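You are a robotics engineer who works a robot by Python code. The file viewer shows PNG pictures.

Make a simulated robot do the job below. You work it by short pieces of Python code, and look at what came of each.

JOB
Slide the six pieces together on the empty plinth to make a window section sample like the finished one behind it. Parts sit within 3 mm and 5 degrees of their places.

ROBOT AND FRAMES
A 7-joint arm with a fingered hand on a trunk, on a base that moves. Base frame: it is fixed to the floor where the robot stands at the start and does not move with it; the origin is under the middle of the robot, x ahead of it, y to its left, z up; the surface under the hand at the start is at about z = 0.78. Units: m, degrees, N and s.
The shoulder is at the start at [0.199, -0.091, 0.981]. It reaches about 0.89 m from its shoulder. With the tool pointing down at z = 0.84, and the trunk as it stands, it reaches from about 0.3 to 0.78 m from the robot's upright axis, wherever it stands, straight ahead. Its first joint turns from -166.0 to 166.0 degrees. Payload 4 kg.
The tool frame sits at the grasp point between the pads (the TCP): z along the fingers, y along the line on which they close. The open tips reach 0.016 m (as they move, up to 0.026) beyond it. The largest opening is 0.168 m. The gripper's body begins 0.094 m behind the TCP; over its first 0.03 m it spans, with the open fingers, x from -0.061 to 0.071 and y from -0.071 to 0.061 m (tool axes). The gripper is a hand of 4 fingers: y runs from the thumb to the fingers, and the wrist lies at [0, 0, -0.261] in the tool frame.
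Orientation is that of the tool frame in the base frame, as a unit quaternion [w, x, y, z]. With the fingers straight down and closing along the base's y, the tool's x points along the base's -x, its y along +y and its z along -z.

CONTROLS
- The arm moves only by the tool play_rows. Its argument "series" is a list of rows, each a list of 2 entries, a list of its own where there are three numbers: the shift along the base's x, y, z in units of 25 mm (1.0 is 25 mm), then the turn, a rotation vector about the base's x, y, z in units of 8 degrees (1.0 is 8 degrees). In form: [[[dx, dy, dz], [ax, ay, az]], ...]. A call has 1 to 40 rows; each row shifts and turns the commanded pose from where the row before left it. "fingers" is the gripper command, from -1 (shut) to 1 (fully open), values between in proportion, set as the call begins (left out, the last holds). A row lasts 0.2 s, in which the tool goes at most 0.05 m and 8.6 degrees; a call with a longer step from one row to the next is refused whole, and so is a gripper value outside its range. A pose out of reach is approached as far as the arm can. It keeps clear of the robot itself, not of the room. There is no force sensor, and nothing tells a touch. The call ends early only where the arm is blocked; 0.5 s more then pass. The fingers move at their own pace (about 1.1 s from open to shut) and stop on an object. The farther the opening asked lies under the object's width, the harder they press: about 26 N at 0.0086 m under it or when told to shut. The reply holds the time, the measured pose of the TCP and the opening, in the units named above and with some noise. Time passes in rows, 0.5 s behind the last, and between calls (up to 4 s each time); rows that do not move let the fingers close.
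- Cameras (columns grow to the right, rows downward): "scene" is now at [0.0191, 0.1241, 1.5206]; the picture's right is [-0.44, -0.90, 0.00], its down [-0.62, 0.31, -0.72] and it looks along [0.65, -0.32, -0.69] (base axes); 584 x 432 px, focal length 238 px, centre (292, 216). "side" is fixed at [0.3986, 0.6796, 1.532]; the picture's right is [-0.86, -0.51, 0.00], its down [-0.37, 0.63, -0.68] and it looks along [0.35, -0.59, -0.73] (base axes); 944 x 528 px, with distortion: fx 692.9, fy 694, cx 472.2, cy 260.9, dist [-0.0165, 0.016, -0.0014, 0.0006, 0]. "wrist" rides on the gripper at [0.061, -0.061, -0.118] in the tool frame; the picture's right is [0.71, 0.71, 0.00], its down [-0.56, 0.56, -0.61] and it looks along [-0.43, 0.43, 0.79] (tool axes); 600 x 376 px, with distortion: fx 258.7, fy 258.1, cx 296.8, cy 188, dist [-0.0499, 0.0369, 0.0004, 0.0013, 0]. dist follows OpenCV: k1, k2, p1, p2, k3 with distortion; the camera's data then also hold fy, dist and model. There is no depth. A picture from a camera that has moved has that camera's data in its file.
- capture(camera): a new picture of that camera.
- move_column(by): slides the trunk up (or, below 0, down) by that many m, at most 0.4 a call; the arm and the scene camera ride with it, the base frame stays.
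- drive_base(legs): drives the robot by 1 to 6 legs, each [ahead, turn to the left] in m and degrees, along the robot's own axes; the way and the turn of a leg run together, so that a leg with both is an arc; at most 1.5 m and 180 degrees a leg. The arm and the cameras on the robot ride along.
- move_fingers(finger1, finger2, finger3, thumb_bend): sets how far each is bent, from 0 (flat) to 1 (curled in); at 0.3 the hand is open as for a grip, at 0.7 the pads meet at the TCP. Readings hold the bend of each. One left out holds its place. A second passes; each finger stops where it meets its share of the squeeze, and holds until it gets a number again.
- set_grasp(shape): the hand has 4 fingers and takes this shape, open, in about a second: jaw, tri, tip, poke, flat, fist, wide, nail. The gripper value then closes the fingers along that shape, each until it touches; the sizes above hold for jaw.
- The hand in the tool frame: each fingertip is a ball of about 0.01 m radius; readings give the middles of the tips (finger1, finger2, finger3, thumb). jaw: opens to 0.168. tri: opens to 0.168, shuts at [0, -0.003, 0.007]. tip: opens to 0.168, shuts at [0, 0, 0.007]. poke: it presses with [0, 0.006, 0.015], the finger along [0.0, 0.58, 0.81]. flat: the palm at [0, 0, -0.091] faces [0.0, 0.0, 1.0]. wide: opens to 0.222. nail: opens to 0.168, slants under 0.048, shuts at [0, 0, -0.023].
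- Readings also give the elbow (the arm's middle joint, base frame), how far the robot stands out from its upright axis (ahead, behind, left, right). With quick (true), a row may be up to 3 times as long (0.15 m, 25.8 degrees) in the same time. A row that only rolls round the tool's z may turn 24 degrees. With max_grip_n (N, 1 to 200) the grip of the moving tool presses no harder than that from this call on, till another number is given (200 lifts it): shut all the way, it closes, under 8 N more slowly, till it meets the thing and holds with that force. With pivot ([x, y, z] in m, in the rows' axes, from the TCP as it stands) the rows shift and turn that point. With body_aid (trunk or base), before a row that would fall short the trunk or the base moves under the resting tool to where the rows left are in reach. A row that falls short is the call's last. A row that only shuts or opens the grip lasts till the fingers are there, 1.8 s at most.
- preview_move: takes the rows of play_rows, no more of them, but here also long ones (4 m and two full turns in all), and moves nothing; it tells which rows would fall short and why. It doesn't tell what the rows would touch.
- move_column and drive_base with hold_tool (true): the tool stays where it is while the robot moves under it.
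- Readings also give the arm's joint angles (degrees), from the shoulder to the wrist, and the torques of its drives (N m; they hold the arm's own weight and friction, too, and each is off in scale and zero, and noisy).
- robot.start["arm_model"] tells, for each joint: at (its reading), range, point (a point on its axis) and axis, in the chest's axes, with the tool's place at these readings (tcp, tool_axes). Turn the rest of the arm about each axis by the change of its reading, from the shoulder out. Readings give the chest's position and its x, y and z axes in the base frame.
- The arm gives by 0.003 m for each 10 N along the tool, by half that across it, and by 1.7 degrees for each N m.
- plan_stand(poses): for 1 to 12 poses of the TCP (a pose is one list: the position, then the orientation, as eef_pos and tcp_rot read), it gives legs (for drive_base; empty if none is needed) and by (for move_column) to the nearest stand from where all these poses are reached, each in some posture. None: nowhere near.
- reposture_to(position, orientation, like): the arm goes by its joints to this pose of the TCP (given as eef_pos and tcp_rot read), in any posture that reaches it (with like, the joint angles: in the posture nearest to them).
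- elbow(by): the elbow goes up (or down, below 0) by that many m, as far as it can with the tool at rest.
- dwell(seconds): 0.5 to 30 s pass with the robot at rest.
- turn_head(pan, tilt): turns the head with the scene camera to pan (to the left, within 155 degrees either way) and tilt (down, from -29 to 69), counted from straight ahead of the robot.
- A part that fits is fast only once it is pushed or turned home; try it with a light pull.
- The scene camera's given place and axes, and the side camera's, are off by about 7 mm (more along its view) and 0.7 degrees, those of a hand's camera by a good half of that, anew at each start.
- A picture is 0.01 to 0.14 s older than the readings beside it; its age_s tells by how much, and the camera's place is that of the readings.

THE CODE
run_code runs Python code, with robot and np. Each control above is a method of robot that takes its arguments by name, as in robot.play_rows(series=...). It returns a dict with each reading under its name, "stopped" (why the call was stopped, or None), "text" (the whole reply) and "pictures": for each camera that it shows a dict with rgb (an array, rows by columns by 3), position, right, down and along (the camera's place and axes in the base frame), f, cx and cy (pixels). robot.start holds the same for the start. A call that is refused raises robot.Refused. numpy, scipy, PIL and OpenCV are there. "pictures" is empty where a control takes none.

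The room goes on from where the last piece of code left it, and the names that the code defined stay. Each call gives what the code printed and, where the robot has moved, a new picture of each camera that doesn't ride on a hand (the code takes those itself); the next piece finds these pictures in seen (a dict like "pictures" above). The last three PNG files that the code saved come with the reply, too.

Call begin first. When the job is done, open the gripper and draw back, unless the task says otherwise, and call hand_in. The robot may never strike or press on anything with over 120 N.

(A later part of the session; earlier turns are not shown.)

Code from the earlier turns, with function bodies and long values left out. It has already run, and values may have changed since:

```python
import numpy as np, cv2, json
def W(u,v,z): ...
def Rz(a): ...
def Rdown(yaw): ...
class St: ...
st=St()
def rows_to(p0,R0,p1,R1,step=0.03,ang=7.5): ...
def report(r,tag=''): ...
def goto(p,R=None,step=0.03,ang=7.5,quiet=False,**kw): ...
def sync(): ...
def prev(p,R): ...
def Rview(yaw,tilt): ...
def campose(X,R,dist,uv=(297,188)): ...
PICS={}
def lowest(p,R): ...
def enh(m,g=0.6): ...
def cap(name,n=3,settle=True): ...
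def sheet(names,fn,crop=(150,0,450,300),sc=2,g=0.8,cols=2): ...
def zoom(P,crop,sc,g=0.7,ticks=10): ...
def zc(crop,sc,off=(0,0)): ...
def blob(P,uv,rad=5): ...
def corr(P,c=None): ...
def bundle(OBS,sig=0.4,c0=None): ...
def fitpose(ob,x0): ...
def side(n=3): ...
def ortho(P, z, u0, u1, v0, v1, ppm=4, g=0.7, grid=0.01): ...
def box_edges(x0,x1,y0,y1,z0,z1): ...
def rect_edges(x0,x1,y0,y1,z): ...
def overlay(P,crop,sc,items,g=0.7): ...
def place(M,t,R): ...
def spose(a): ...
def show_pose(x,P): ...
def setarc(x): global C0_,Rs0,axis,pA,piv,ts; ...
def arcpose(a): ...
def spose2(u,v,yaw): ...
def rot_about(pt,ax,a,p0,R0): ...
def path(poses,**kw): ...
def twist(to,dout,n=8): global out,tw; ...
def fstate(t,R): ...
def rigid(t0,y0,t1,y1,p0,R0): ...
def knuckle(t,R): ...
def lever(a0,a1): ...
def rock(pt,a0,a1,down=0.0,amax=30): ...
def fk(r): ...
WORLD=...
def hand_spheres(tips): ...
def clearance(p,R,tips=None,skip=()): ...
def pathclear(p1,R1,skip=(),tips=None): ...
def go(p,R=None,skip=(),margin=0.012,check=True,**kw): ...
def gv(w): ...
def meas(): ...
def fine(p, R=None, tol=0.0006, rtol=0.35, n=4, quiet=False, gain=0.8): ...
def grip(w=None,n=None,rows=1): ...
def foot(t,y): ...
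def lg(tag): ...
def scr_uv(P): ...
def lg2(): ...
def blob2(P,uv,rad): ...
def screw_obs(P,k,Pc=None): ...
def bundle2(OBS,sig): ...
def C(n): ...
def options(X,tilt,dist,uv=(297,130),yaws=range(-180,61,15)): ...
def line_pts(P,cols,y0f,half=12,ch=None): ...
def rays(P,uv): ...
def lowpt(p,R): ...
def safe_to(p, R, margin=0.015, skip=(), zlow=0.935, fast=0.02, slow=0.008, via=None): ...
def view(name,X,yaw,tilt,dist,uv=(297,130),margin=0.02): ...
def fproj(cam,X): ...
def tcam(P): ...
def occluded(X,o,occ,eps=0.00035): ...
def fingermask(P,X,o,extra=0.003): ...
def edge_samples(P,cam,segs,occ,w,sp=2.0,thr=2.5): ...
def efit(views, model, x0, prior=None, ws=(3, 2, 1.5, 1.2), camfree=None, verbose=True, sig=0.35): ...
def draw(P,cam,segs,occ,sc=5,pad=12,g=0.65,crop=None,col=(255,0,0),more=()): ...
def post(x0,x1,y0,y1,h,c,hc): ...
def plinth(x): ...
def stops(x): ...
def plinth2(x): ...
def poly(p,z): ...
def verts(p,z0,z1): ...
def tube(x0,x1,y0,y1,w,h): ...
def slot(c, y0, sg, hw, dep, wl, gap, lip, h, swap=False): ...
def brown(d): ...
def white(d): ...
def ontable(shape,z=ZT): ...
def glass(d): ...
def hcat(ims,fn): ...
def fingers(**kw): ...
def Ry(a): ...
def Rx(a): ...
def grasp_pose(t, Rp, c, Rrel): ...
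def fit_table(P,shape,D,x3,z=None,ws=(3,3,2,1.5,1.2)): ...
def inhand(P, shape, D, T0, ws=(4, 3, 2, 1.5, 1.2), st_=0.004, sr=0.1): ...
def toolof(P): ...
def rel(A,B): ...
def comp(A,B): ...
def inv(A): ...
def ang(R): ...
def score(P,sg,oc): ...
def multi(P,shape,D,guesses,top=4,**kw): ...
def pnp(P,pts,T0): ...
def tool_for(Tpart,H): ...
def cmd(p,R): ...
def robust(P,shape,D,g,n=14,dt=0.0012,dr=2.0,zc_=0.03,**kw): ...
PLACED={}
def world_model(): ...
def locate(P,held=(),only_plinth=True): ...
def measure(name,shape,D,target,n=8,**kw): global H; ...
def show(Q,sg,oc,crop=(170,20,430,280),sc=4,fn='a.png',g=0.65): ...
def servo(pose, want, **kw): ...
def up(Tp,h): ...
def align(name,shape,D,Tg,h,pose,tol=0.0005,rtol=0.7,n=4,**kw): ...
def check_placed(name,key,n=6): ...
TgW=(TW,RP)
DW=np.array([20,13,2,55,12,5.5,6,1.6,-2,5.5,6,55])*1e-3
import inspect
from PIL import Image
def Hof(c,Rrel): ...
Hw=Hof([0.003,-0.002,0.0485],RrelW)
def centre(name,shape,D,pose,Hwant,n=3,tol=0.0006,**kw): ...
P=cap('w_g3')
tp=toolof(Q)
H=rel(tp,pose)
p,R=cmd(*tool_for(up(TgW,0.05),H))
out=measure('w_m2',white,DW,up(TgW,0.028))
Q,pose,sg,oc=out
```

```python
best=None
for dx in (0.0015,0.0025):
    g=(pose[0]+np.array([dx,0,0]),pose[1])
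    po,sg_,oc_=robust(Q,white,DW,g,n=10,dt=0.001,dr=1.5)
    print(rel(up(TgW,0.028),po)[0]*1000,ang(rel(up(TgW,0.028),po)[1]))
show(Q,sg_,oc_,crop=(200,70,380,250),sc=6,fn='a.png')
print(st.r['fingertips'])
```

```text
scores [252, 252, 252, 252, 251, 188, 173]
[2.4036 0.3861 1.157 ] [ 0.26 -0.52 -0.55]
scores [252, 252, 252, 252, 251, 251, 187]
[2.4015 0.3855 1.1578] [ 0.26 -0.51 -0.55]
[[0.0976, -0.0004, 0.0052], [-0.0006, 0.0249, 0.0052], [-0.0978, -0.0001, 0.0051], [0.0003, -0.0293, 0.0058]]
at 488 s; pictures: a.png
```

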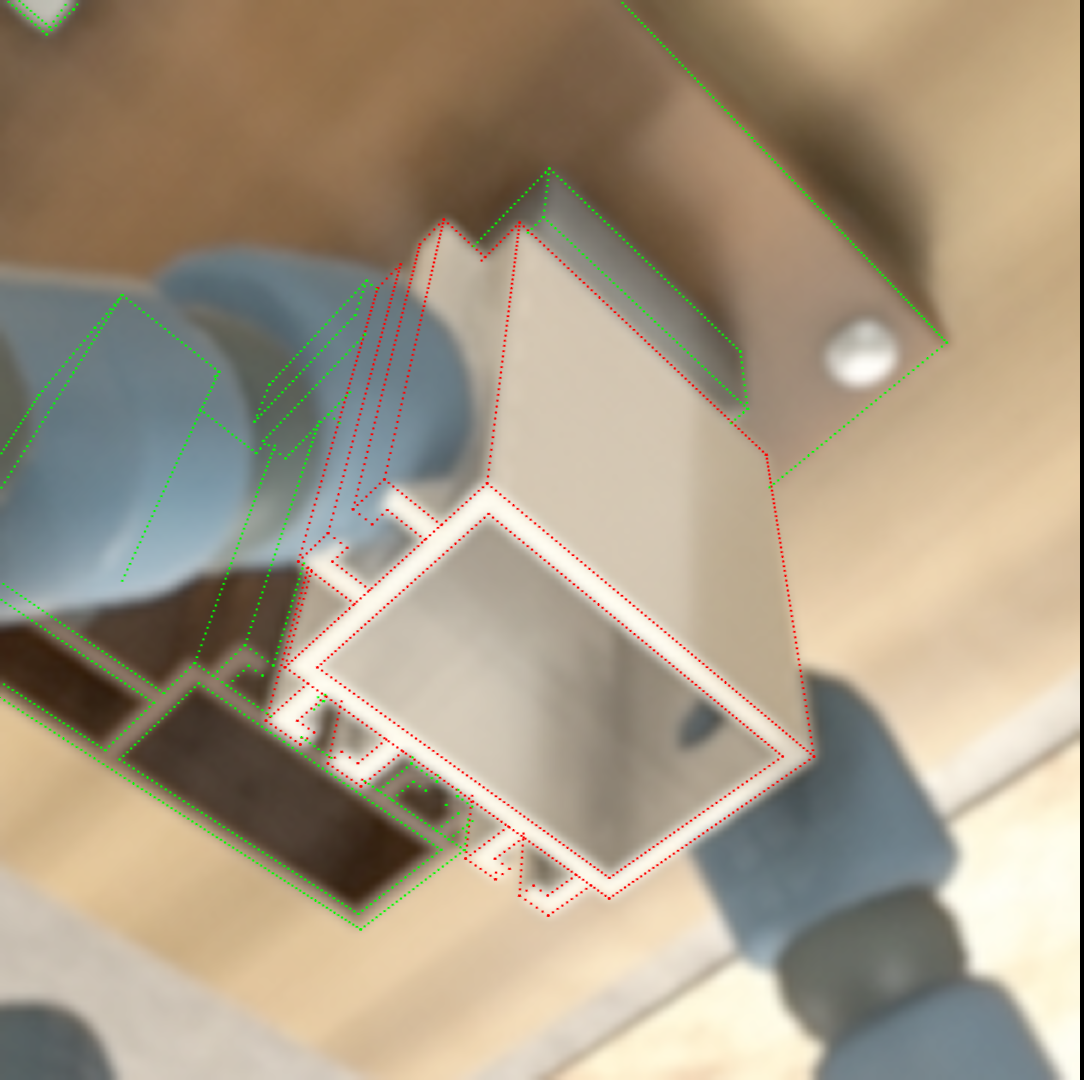

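```python
pose=po
# H from the uncorrected picture
P=corr(PICS['w_m2']) if 'w_m2' in PICS else None
tp=toolof(P)
po2,_,_=robust(P,white,DW,comp(tp,(H[0]+np.array([0,-0.0026,0]),H[1])),n=8,dt=0.001,dr=1.5)
H=rel(tp,po2);print('H',H[0]*1000)
out=align('w_a',white,DW,TgW,0.023,pose)
print(type(out),len(out))
Q,pose,sg,oc=out
show(Q,sg,oc,crop=(200,70,380,250),sc=6,fn='a.png')
```

```text
scores [254, 254, 254, 254, 254, 247, 181]
H [-1.7783 -0.7939 46.2849]
scores [271, 271, 271, 271, 271, 271, 271]
locate score 204 of 362, cam shift mm [0.78 1.27 0.65]
H [-1.8 -0.7 46.4] | part - target: mm [ 1.02 -0.72 22.71] deg [-0.23 -0.14  0.03]
scores [236, 236, 236, 236, 236, 236, 236]
locate score 211 of 377, cam shift mm [-0.31  0.67  1.83]
H [-1.8 -0.7 46.4] | part - target: mm [-0.15  0.07 22.86] deg [ 0.03  0.22 -0.04]
<class 'tuple'> 4
at 491 s; pictures: scene, side, a.png
```

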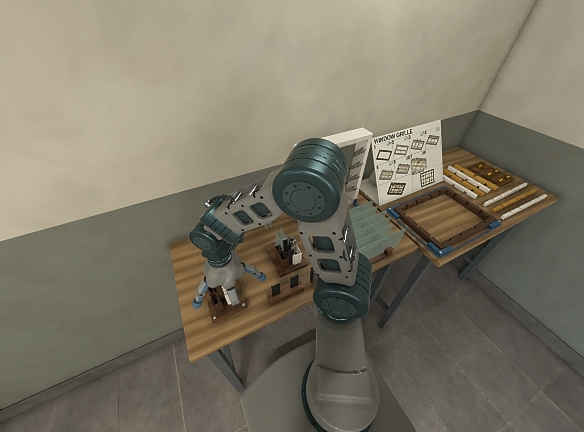

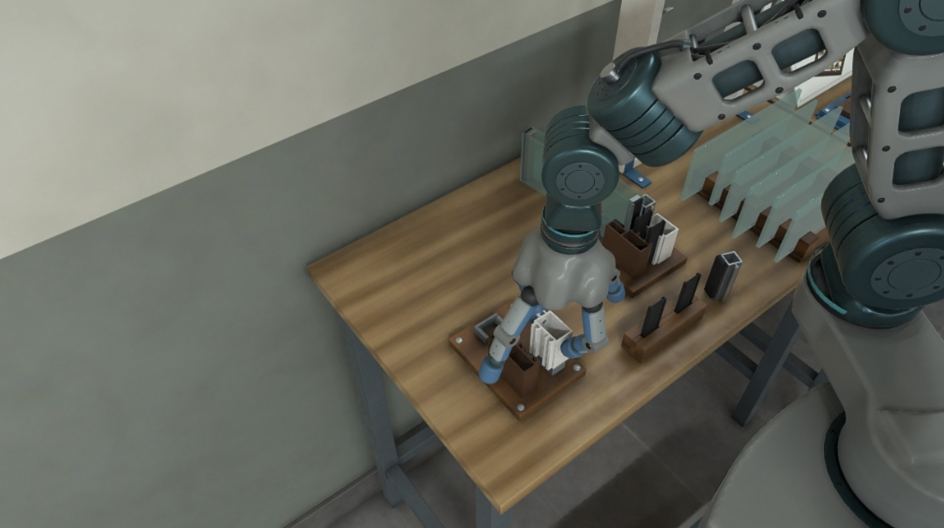

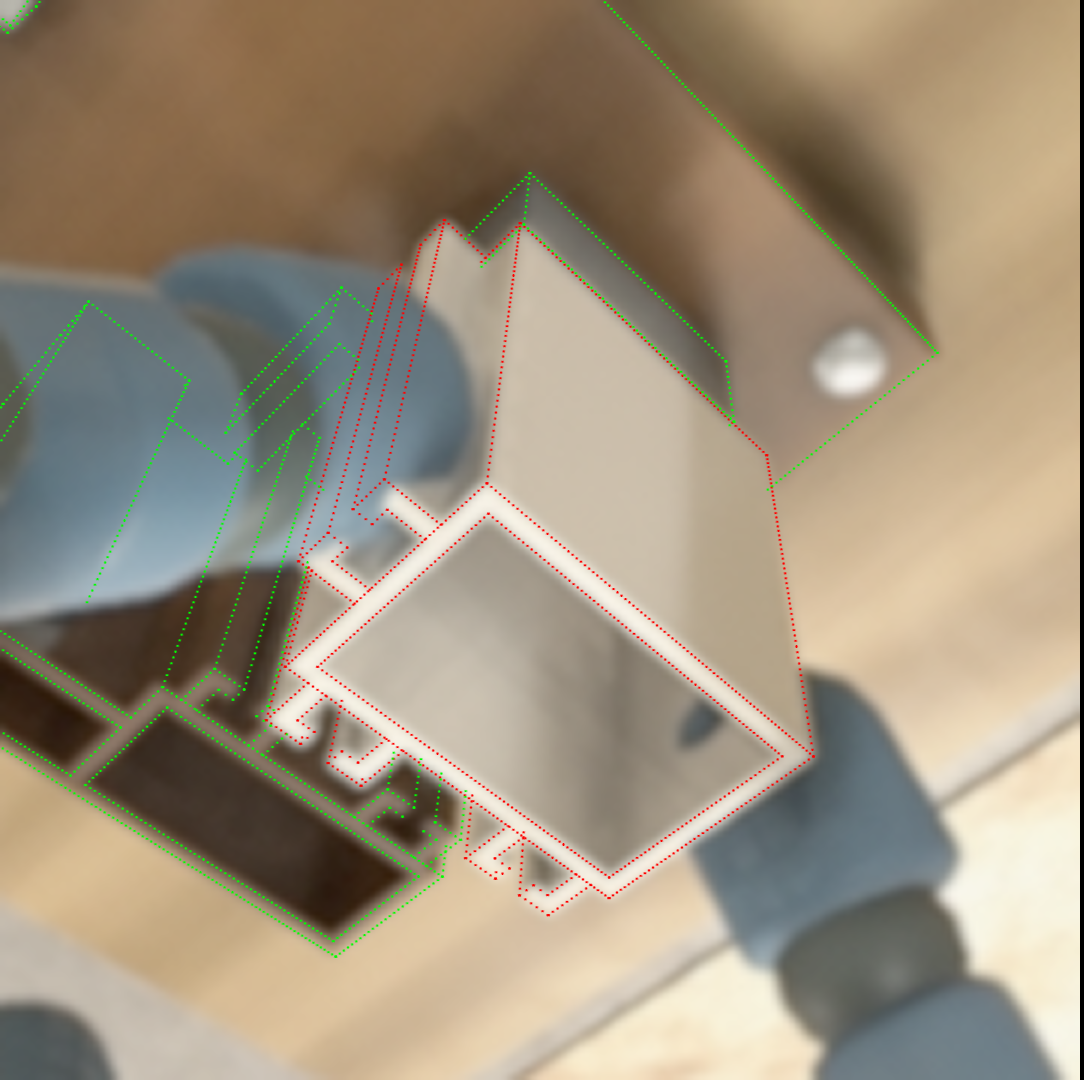

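```python
goto(st.p+np.array([0,0,-0.011]),st.R,step=0.002)
out=measure('w_m3',white,DW,TgW);Q,pose,sg,oc=out
e=rel(TgW,pose)
if e[0][2]<0.0135 and np.abs(e[0][:2]).max()<0.0015:
    goto(st.p+np.array([0,0,-e[0][2]-0.0007]),st.R,step=0.002)
    out=measure('w_m4',white,DW,TgW);Q,pose,sg,oc=out
show(Q,sg,oc,crop=(200,70,400,270),sc=6,fn='a.png')
```

```text
t 492.4 uvz [0.451  0.4064 0.852 ] err mm [-0.2 -0.8 -0.3] rot [-0.   0.2  0.3] w 0.0429 stop None
scores [243, 243, 243, 243, 243, 243, 243]
locate score 179 of 323, cam shift mm [-1.09 -0.36  1.05]
H [-1.2 -1.3 46.3] | part - target: mm [ 0.25 -0.73 12.94] deg [-0.82 -0.51 -0.22]
 t 494.6 uvz [0.4507 0.4054 0.8412] err mm [-0.6 -1.8  2.5] rot [0.  0.1 0.3] w 0.0431 stop None
scores [238, 238, 238, 238, 238, 238, 173]
locate score 174 of 338, cam shift mm [-0.1  -0.16  0.99]
H [-1.6 -1.1 45.9] | part - target: mm [ 0.21 -0.71  1.53] deg [-0.14 -0.41 -0.19]
at 495 s; pictures: scene, side, a.png
```

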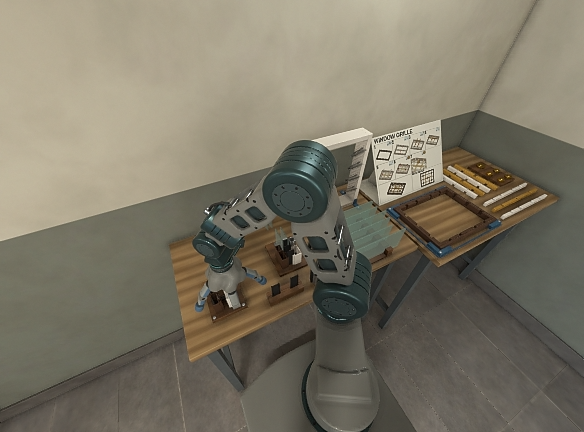

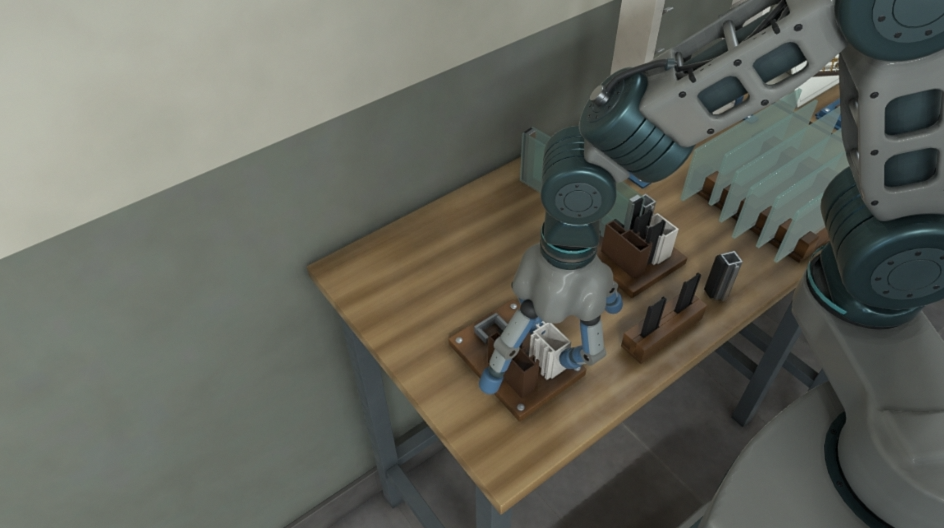

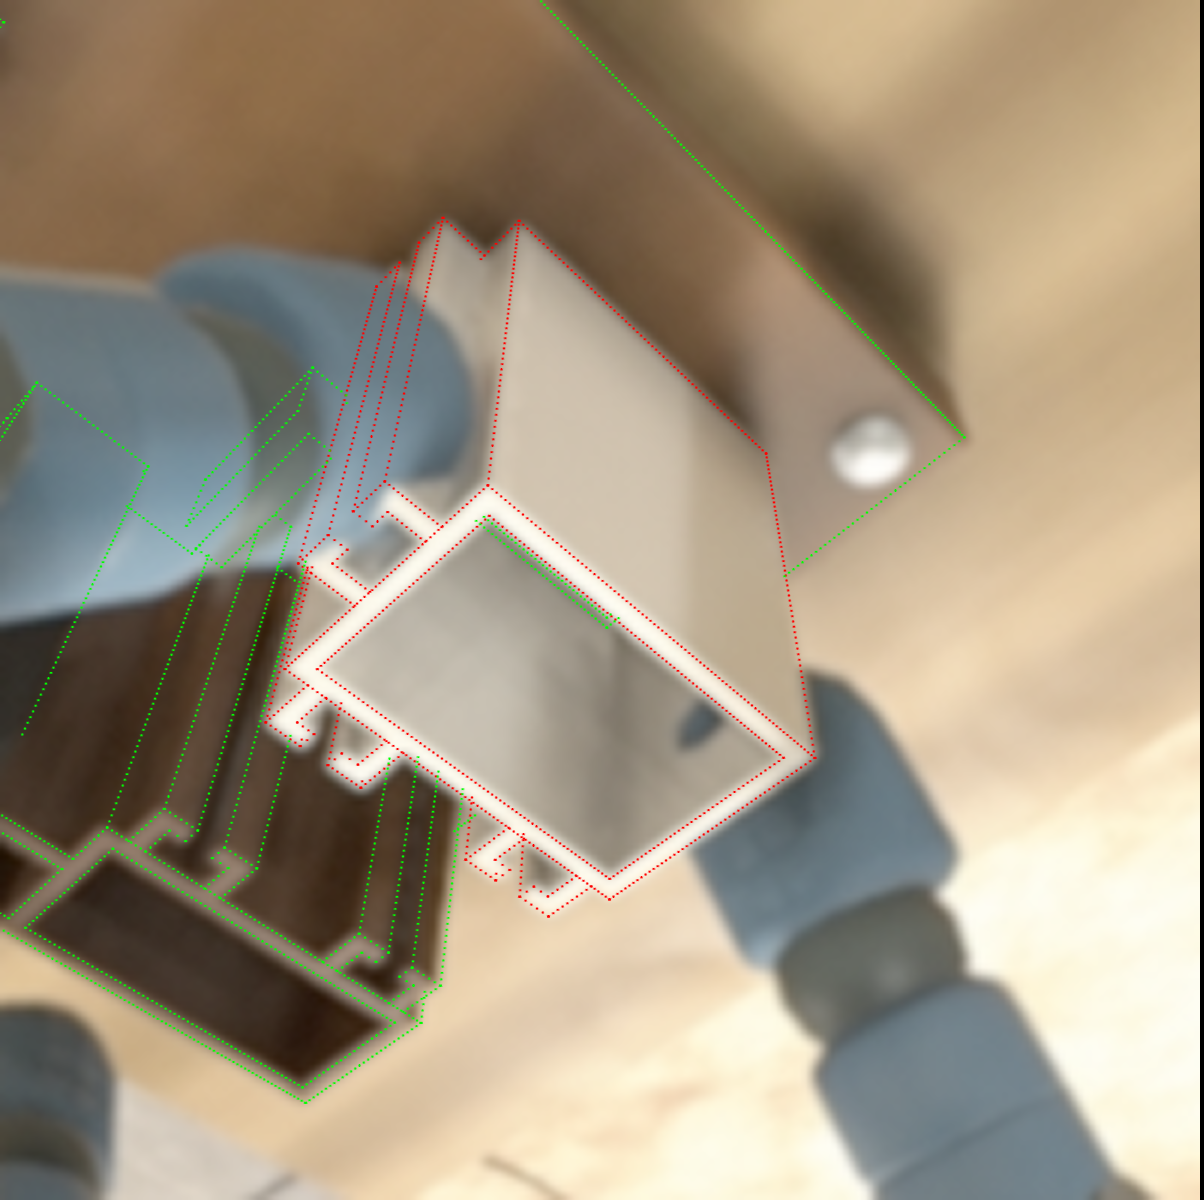

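```python
grip(0.074,20,rows=4)
print(st.r['fingertips'])
PLACED['white']=(white,DW,TgW)
P=cap('w_rel');Q=locate(corr(P))
pose,sg,oc=robust(Q,white,DW,TgW,n=6)
e=rel(TgW,pose);print(e[0]*1000,ang(e[1]))
show(Q,sg,oc,crop=(170,50,420,290),sc=5,fn='a.png')
```

```text
grip 0.074 [0.05, 0.53, 0.04, 0.52] [0.0004, 0.0456, 0.0061] [0.0001, -0.0471, 0.0061]
[[0.1236, -0.0008, -0.0116], [0.0004, 0.0456, 0.0061], [-0.1239, 0.0002, -0.0132], [0.0001, -0.0471, 0.0061]]
locate score 145 of 314, cam shift mm [-0.16  0.47  0.42]
scores [356, 356, 356, 239, 228, 227, 145]
[ 0.4274 -0.9023  0.9081] [-0.31 -0.22 -0.13]
at 498 s; pictures: scene, side, a.png
```

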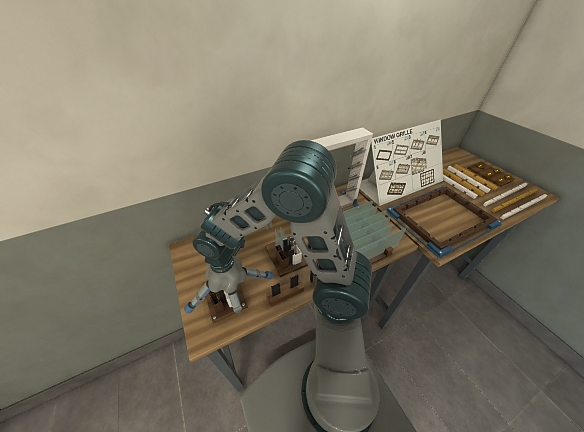

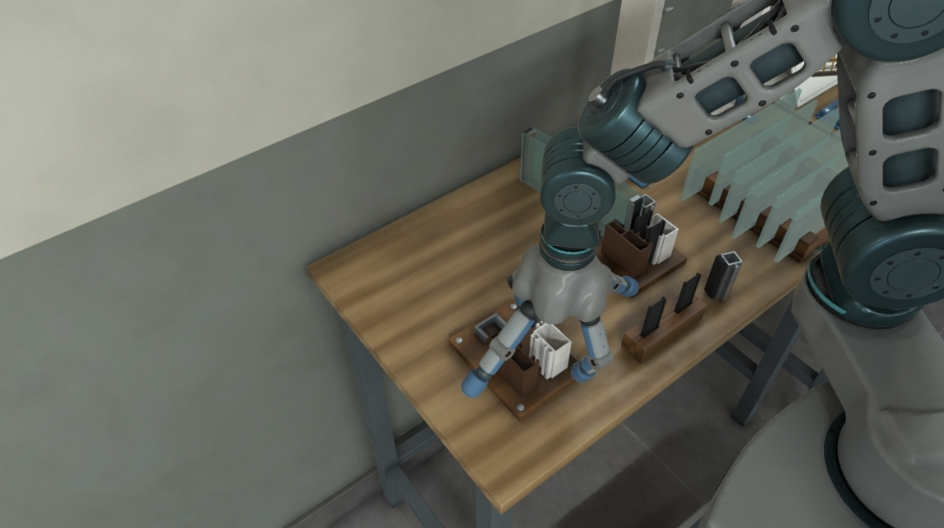

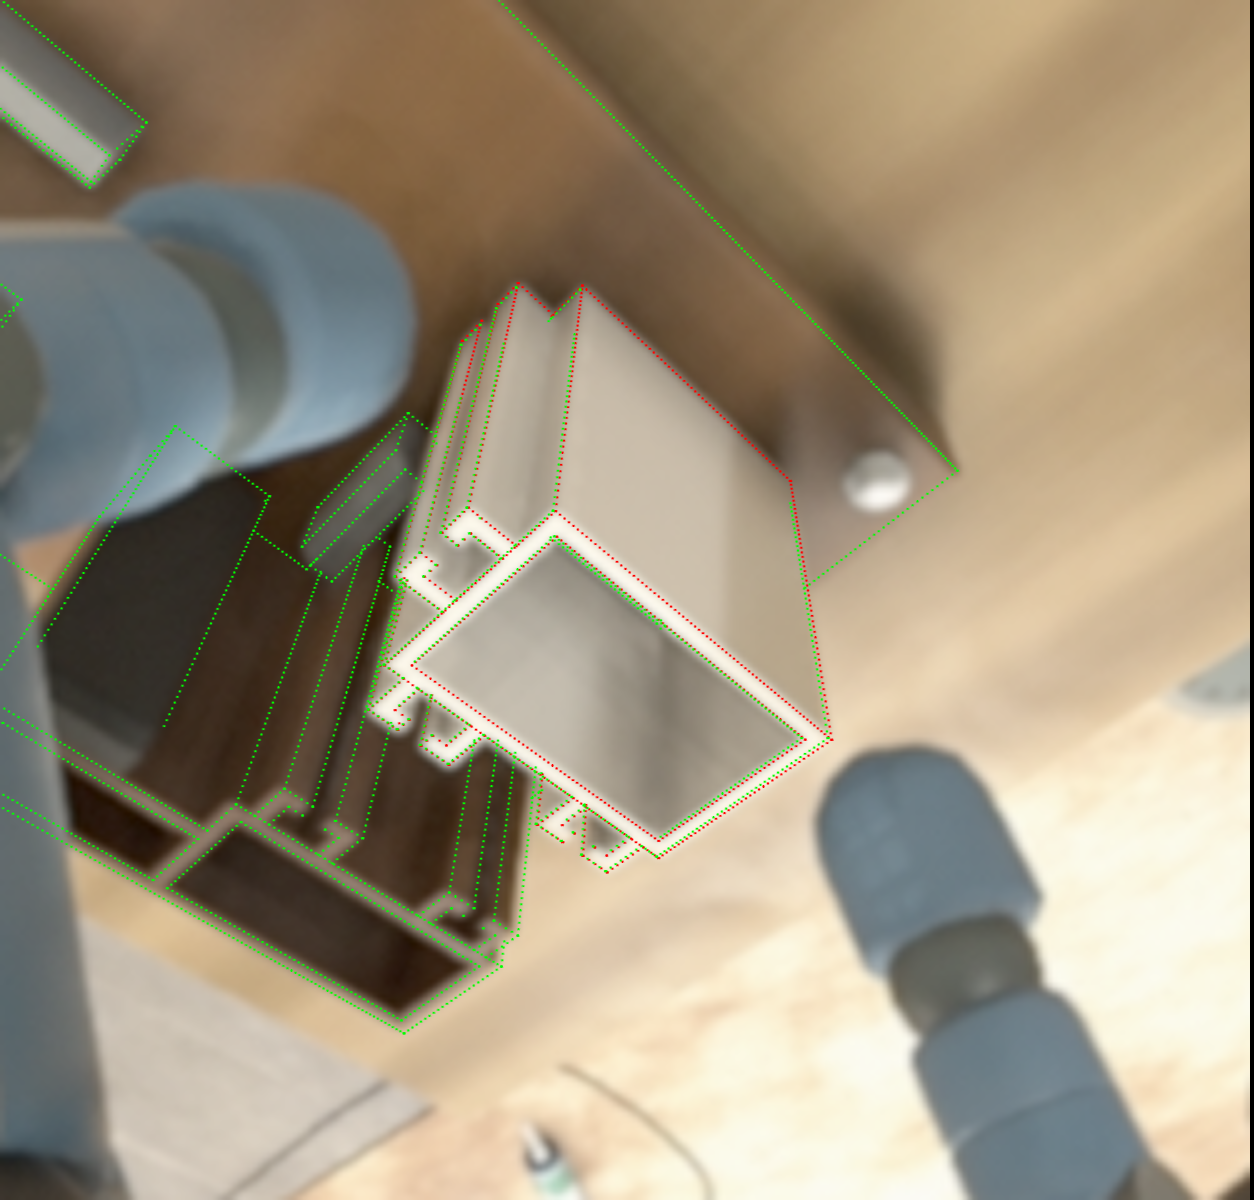

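```python
go(st.p+np.array([0,0,0.045]),st.R,step=0.008,margin=0.004)
out=check_placed('w_ck','white')
WORLD['asm2']=(0.4575,0.4115,0.024,0.017,0,0.849)
go(st.p+np.array([0,0,0.06]),st.R,step=0.015,margin=0.004)
P=cap('w_ck2');Q=locate(corr(P))
pose,sg,oc=robust(Q,white,DW,TgW,n=6)
e=rel(TgW,pose);print(e[0]*1000,ang(e[1]))
show(Q,sg,oc,crop=(200,20,400,220),sc=6,fn='a.png')
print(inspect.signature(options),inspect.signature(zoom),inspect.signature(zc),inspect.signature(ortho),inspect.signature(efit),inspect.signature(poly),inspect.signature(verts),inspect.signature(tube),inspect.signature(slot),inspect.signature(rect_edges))
```

```text
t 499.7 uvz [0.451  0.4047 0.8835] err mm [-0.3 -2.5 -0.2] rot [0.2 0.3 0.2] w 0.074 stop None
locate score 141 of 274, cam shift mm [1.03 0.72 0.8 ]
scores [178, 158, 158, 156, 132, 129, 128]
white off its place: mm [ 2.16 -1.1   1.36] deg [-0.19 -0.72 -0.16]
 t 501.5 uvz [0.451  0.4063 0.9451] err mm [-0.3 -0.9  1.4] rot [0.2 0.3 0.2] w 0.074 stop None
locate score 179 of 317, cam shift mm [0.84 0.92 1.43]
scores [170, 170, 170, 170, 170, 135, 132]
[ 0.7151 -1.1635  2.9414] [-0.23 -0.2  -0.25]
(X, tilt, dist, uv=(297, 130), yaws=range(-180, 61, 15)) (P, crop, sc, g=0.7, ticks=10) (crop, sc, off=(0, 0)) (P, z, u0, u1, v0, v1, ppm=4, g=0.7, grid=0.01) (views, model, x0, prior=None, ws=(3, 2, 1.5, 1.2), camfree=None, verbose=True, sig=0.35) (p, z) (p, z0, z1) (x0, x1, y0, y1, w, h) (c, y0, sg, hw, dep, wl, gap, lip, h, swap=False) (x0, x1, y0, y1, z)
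at 502 s; pictures: scene, side, a.png
```

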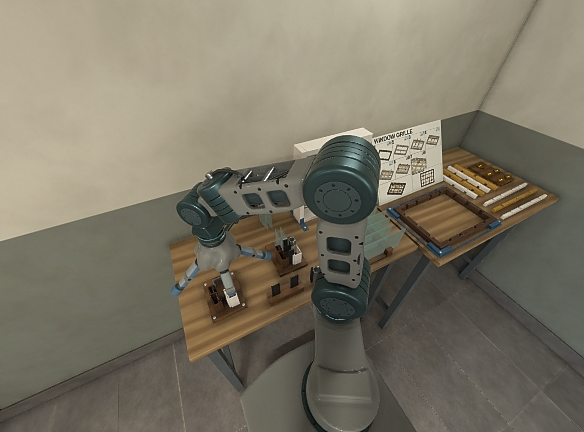

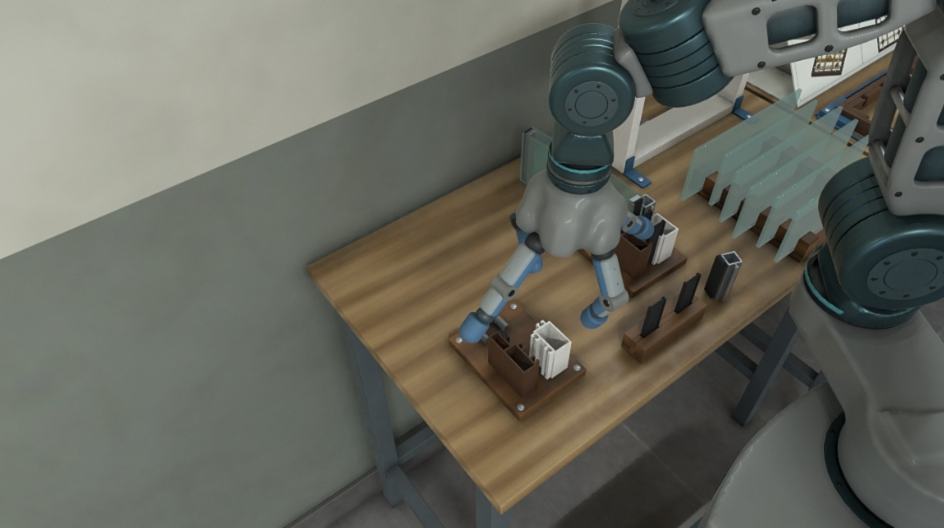

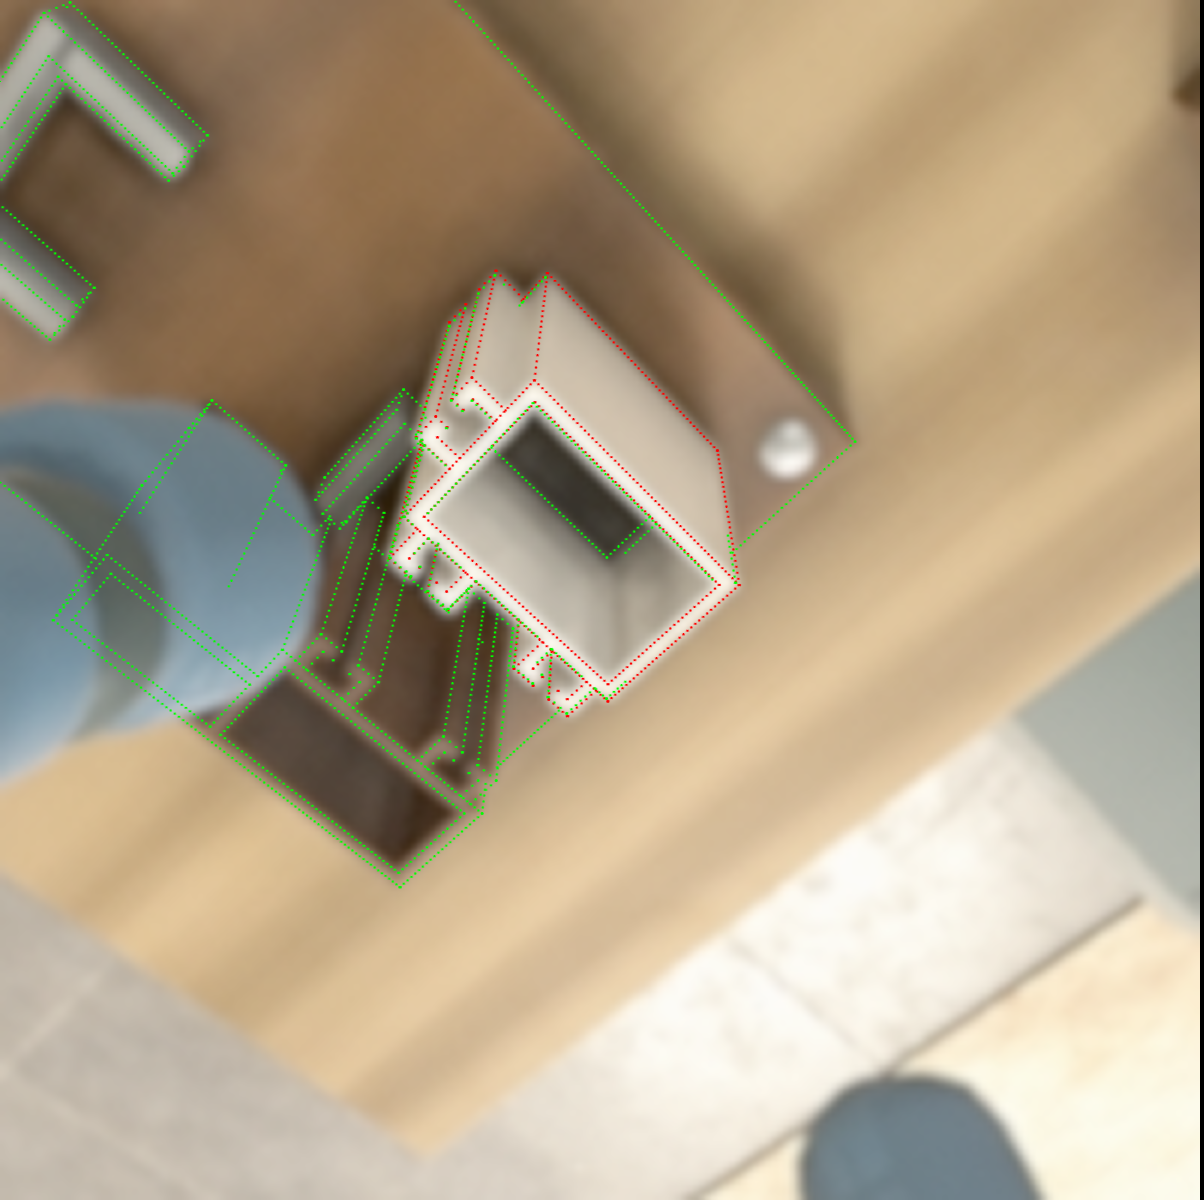

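```python
p=W(0.41,0.27,0.95);R=Rdown(90)
print(clearance(p,R))
go(p,R,step=0.015)
print(st.r['joint angles'])
p=W(0.41,0.27,0.905)
print(clearance(p,R))
go(p,R,step=0.008)
P=cap('s_v1',5);Q=corr(P)
Image.fromarray((255*(P['rgb']/255.)**0.7).astype(np.uint8)).resize((1800,1128),Image.LANCZOS).save('a.png')
print(st.r['joint angles'])
```

```text
{'table': np.float64(0.15139999999999992), 'wall': np.float64(0.31699999999999995), 'frame': np.float64(0.21961602564018573), 'rack': np.float64(0.10981578627697221), 'plinth': np.float64(0.13983965111628863), 'holder': np.float64(0.06592622294804257), 'bead': np.float64(0.09219339419654468), 'glass': np.float64(0.23954238373041103), 'sample': np.float64(0.050803611452306635), 'asm': np.float64(0.11530720886168035), 'asm2': np.float64(0.1050943823689632)}
 t 504.6 uvz [0.412  0.2689 0.9504] err mm [ 2.  -1.1  0.4] rot [0.2 0.4 0.2] w 0.074 stop None
[45.2, -76.5, -15.3, 135.6, -0.7, 59.9, -148.9]
{'table': np.float64(0.10640000000000001), 'wall': np.float64(0.31699999999999995), 'frame': np.float64(0.21961602564018573), 'rack': np.float64(0.09217506932720133), 'plinth': np.float64(0.09489873119544233), 'holder': np.float64(0.025497567487606548), 'bead': np.float64(0.04726495554324883), 'glass': np.float64(0.22176315988113918), 'sample': np.float64(0.023653093747208098), 'asm': np.float64(0.07697071955901474), 'asm2': np.float64(0.0615838559464401)}
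 t 506.3 uvz [0.411  0.2702 0.9055] err mm [1.  0.2 0.5] rot [0.2 0.4 0.2] w 0.074 stop None
[53.2, -85.4, -4.8, 135.7, -0.5, 49.4, -148.2]
at 507 s; pictures: scene, side, a.png
```

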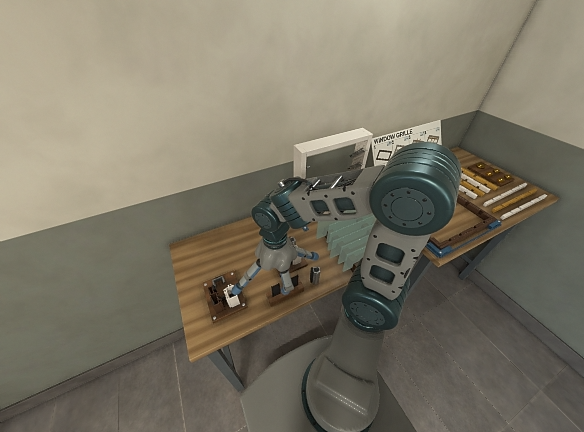

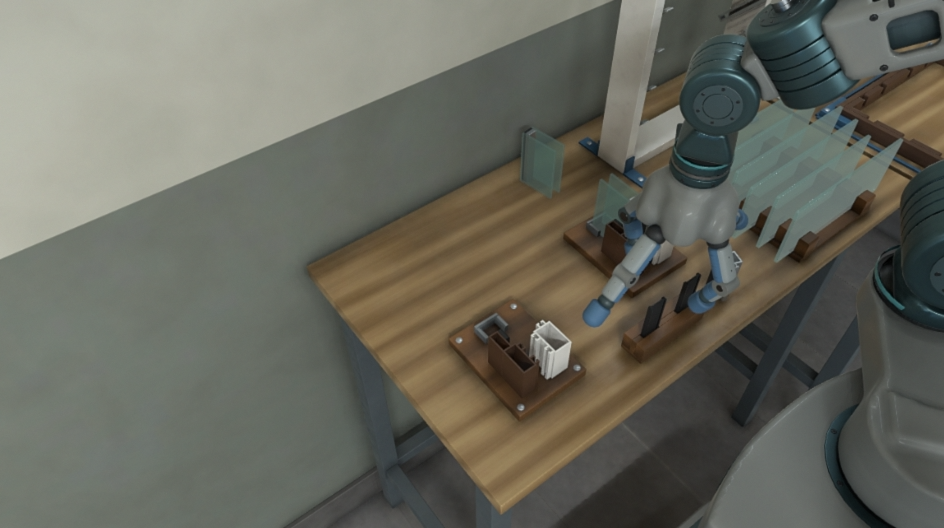

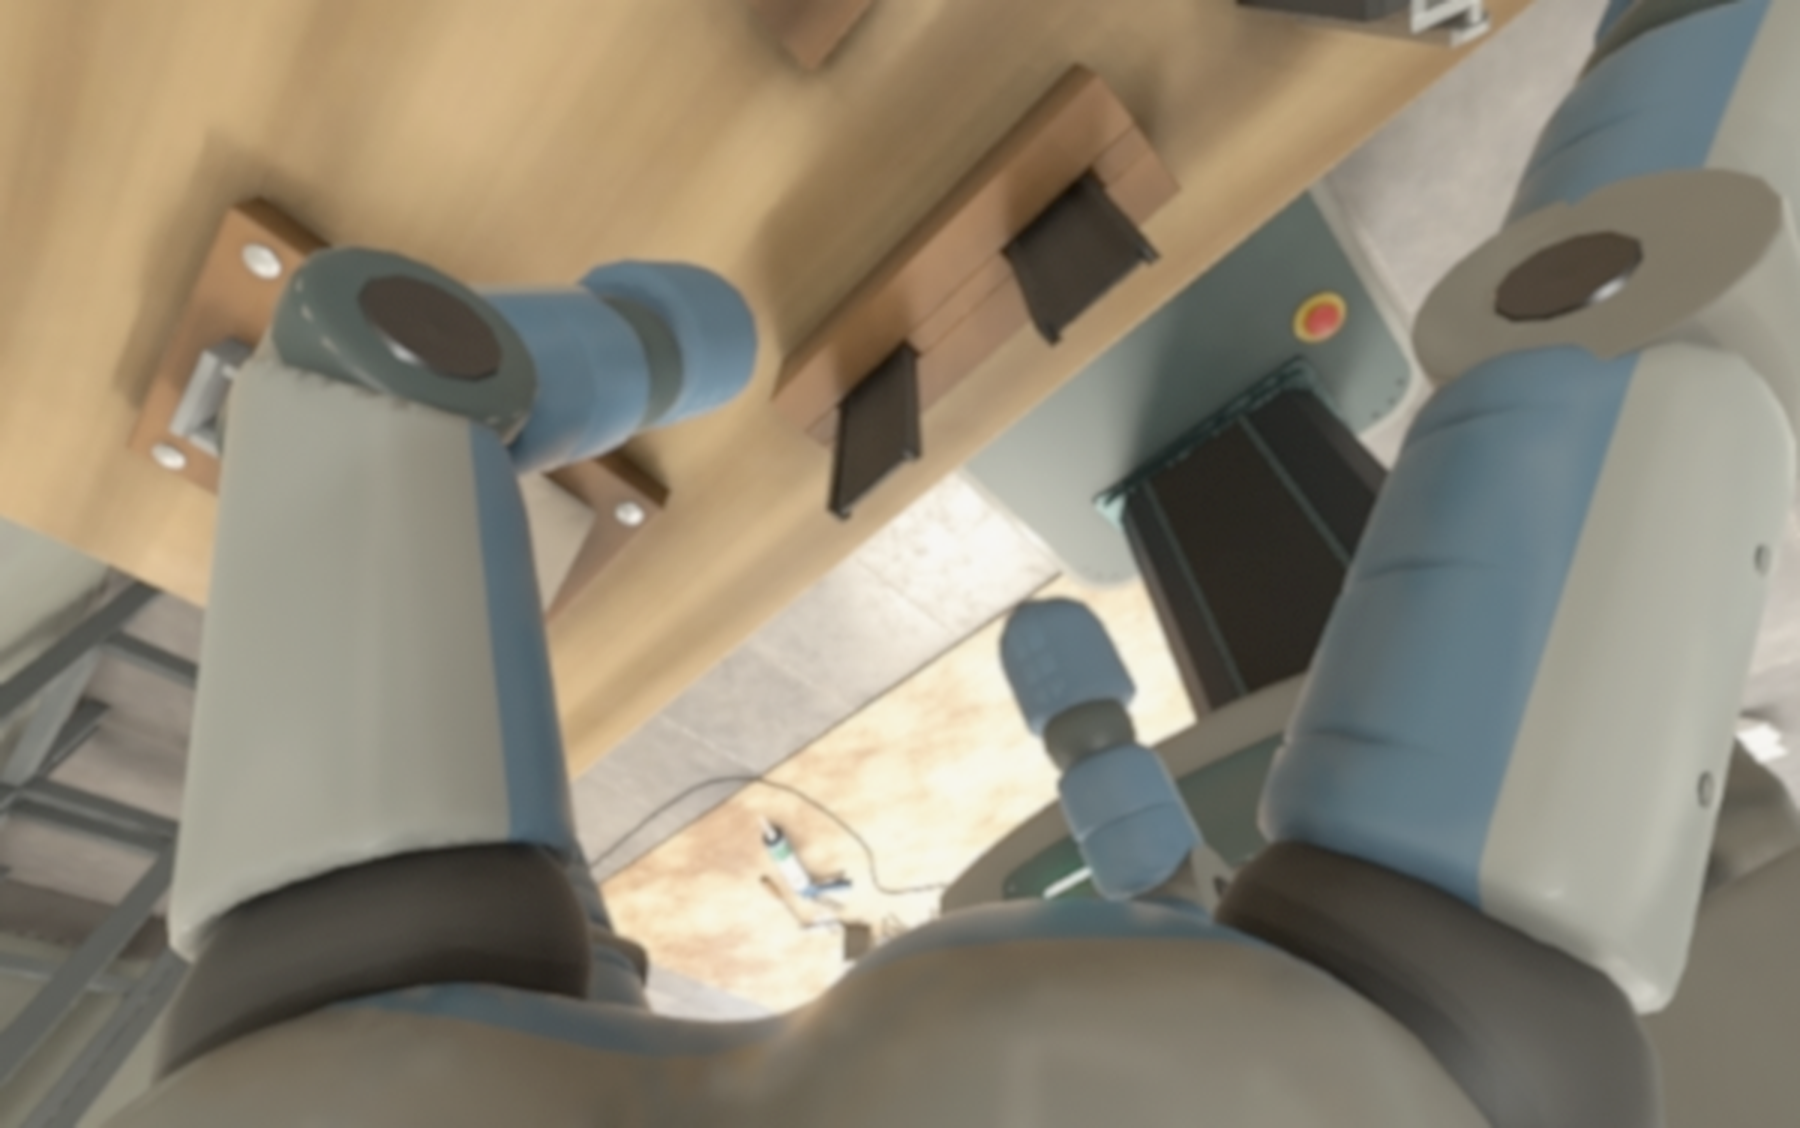

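```python
a=zoom(P,(260,100,330,180),12,g=0.45);b=zoom(P,(325,45,395,125),12,g=0.45)
hcat([a,b],'a.png')
S_=side()
print(type(S_), S_.keys() if hasattr(S_,'keys') else None)
hcat([zoom(S_,(610,240,760,370),9,g=0.5)],'b.png')
```

```text
<class 'dict'> dict_keys(['position', 'right', 'down', 'along', 'f', 'cx', 'cy', 'fy', 'dist', 'model', 'age_s', 'rgb', 'm'])
at 507 s; pictures: a.png, b.png
```

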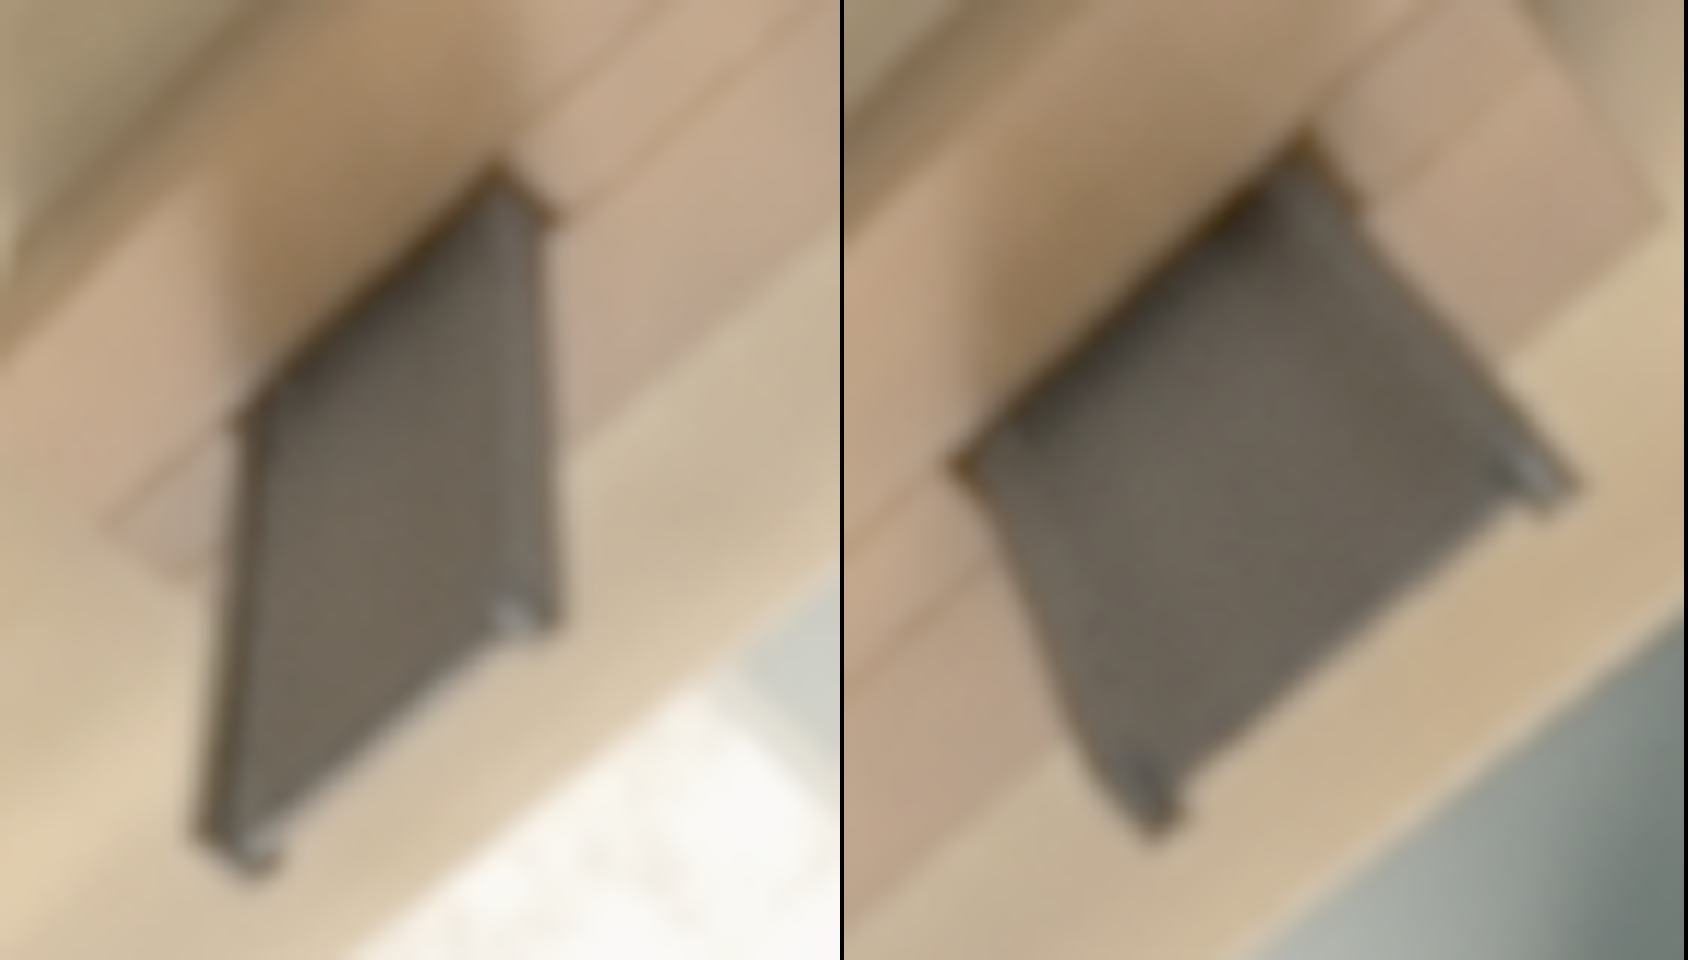

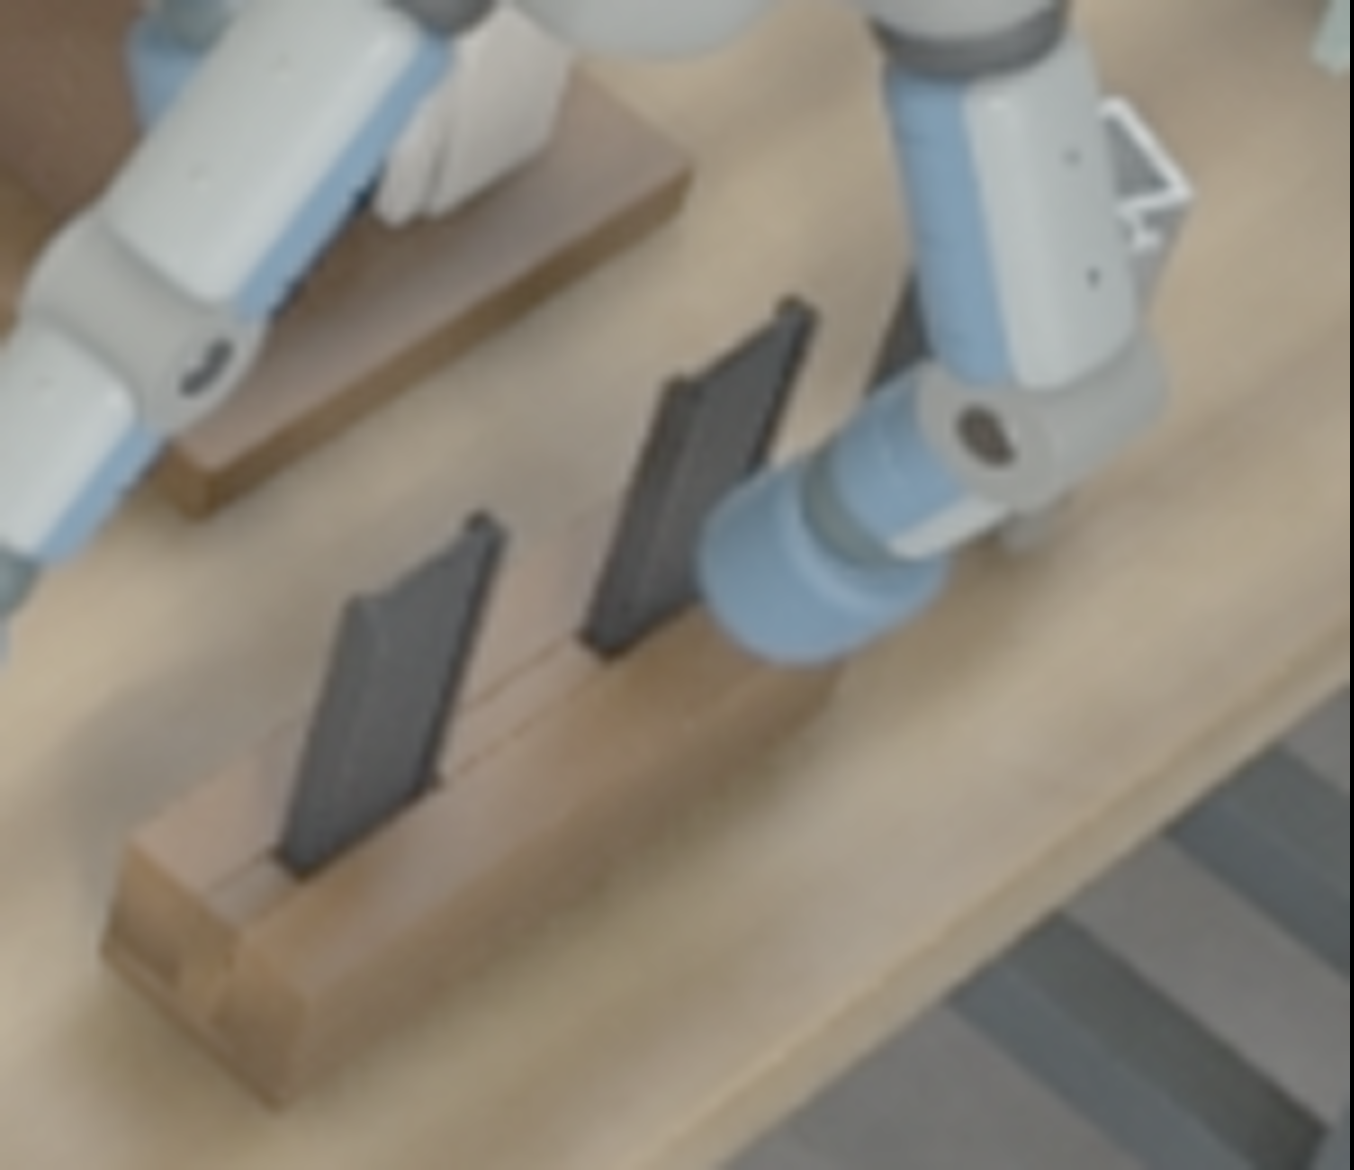

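```python
sgw,ocw=white(DW)
print(np.array(sgw).shape,len(ocw),ocw[0],ocw[1])
print(np.array(poly([(0,0),(1,0),(1,1)],0.5)).shape, np.array(verts([(0,0),(1,0),(1,1)],0,1)).shape)
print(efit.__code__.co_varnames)
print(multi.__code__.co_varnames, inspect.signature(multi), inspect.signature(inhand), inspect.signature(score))
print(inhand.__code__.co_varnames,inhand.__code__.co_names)
go(W(0.41,0.26,0.93),Rdown(90),step=0.01)
go(W(0.405,0.25,0.93),Rdown(20),step=0.01,ang=6)
P=cap('s_v2',5)
go(W(0.41,0.245,0.93),Rdown(-50),step=0.01,ang=6)
P=cap('s_v3',5)
print(st.r['joint angles'])
hcat([zoom(PICS['s_v2'],(200,20,400,220),4.5,g=0.5),zoom(PICS['s_v3'],(200,20,400,220),4.5,g=0.5)],'a.png')
```

```text
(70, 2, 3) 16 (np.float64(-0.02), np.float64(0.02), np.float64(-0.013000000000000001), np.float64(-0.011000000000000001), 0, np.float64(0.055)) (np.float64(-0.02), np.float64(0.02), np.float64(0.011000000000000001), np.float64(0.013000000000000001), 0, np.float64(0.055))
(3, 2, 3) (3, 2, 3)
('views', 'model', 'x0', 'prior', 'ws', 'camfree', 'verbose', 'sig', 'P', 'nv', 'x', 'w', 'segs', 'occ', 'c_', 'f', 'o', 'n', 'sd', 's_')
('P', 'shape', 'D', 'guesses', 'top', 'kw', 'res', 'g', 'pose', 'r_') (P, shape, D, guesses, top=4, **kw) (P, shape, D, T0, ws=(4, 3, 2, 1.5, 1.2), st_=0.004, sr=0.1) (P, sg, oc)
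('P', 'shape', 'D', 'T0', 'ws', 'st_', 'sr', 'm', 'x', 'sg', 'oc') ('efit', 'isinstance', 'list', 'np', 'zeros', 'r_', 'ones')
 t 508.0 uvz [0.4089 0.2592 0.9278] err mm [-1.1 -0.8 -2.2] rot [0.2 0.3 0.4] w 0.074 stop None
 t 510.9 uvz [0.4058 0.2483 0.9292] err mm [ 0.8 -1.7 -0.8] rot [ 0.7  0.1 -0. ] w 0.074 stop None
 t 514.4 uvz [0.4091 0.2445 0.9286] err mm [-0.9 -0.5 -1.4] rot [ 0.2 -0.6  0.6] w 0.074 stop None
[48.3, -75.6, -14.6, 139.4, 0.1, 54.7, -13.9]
at 515 s; pictures: scene, side, a.png
```

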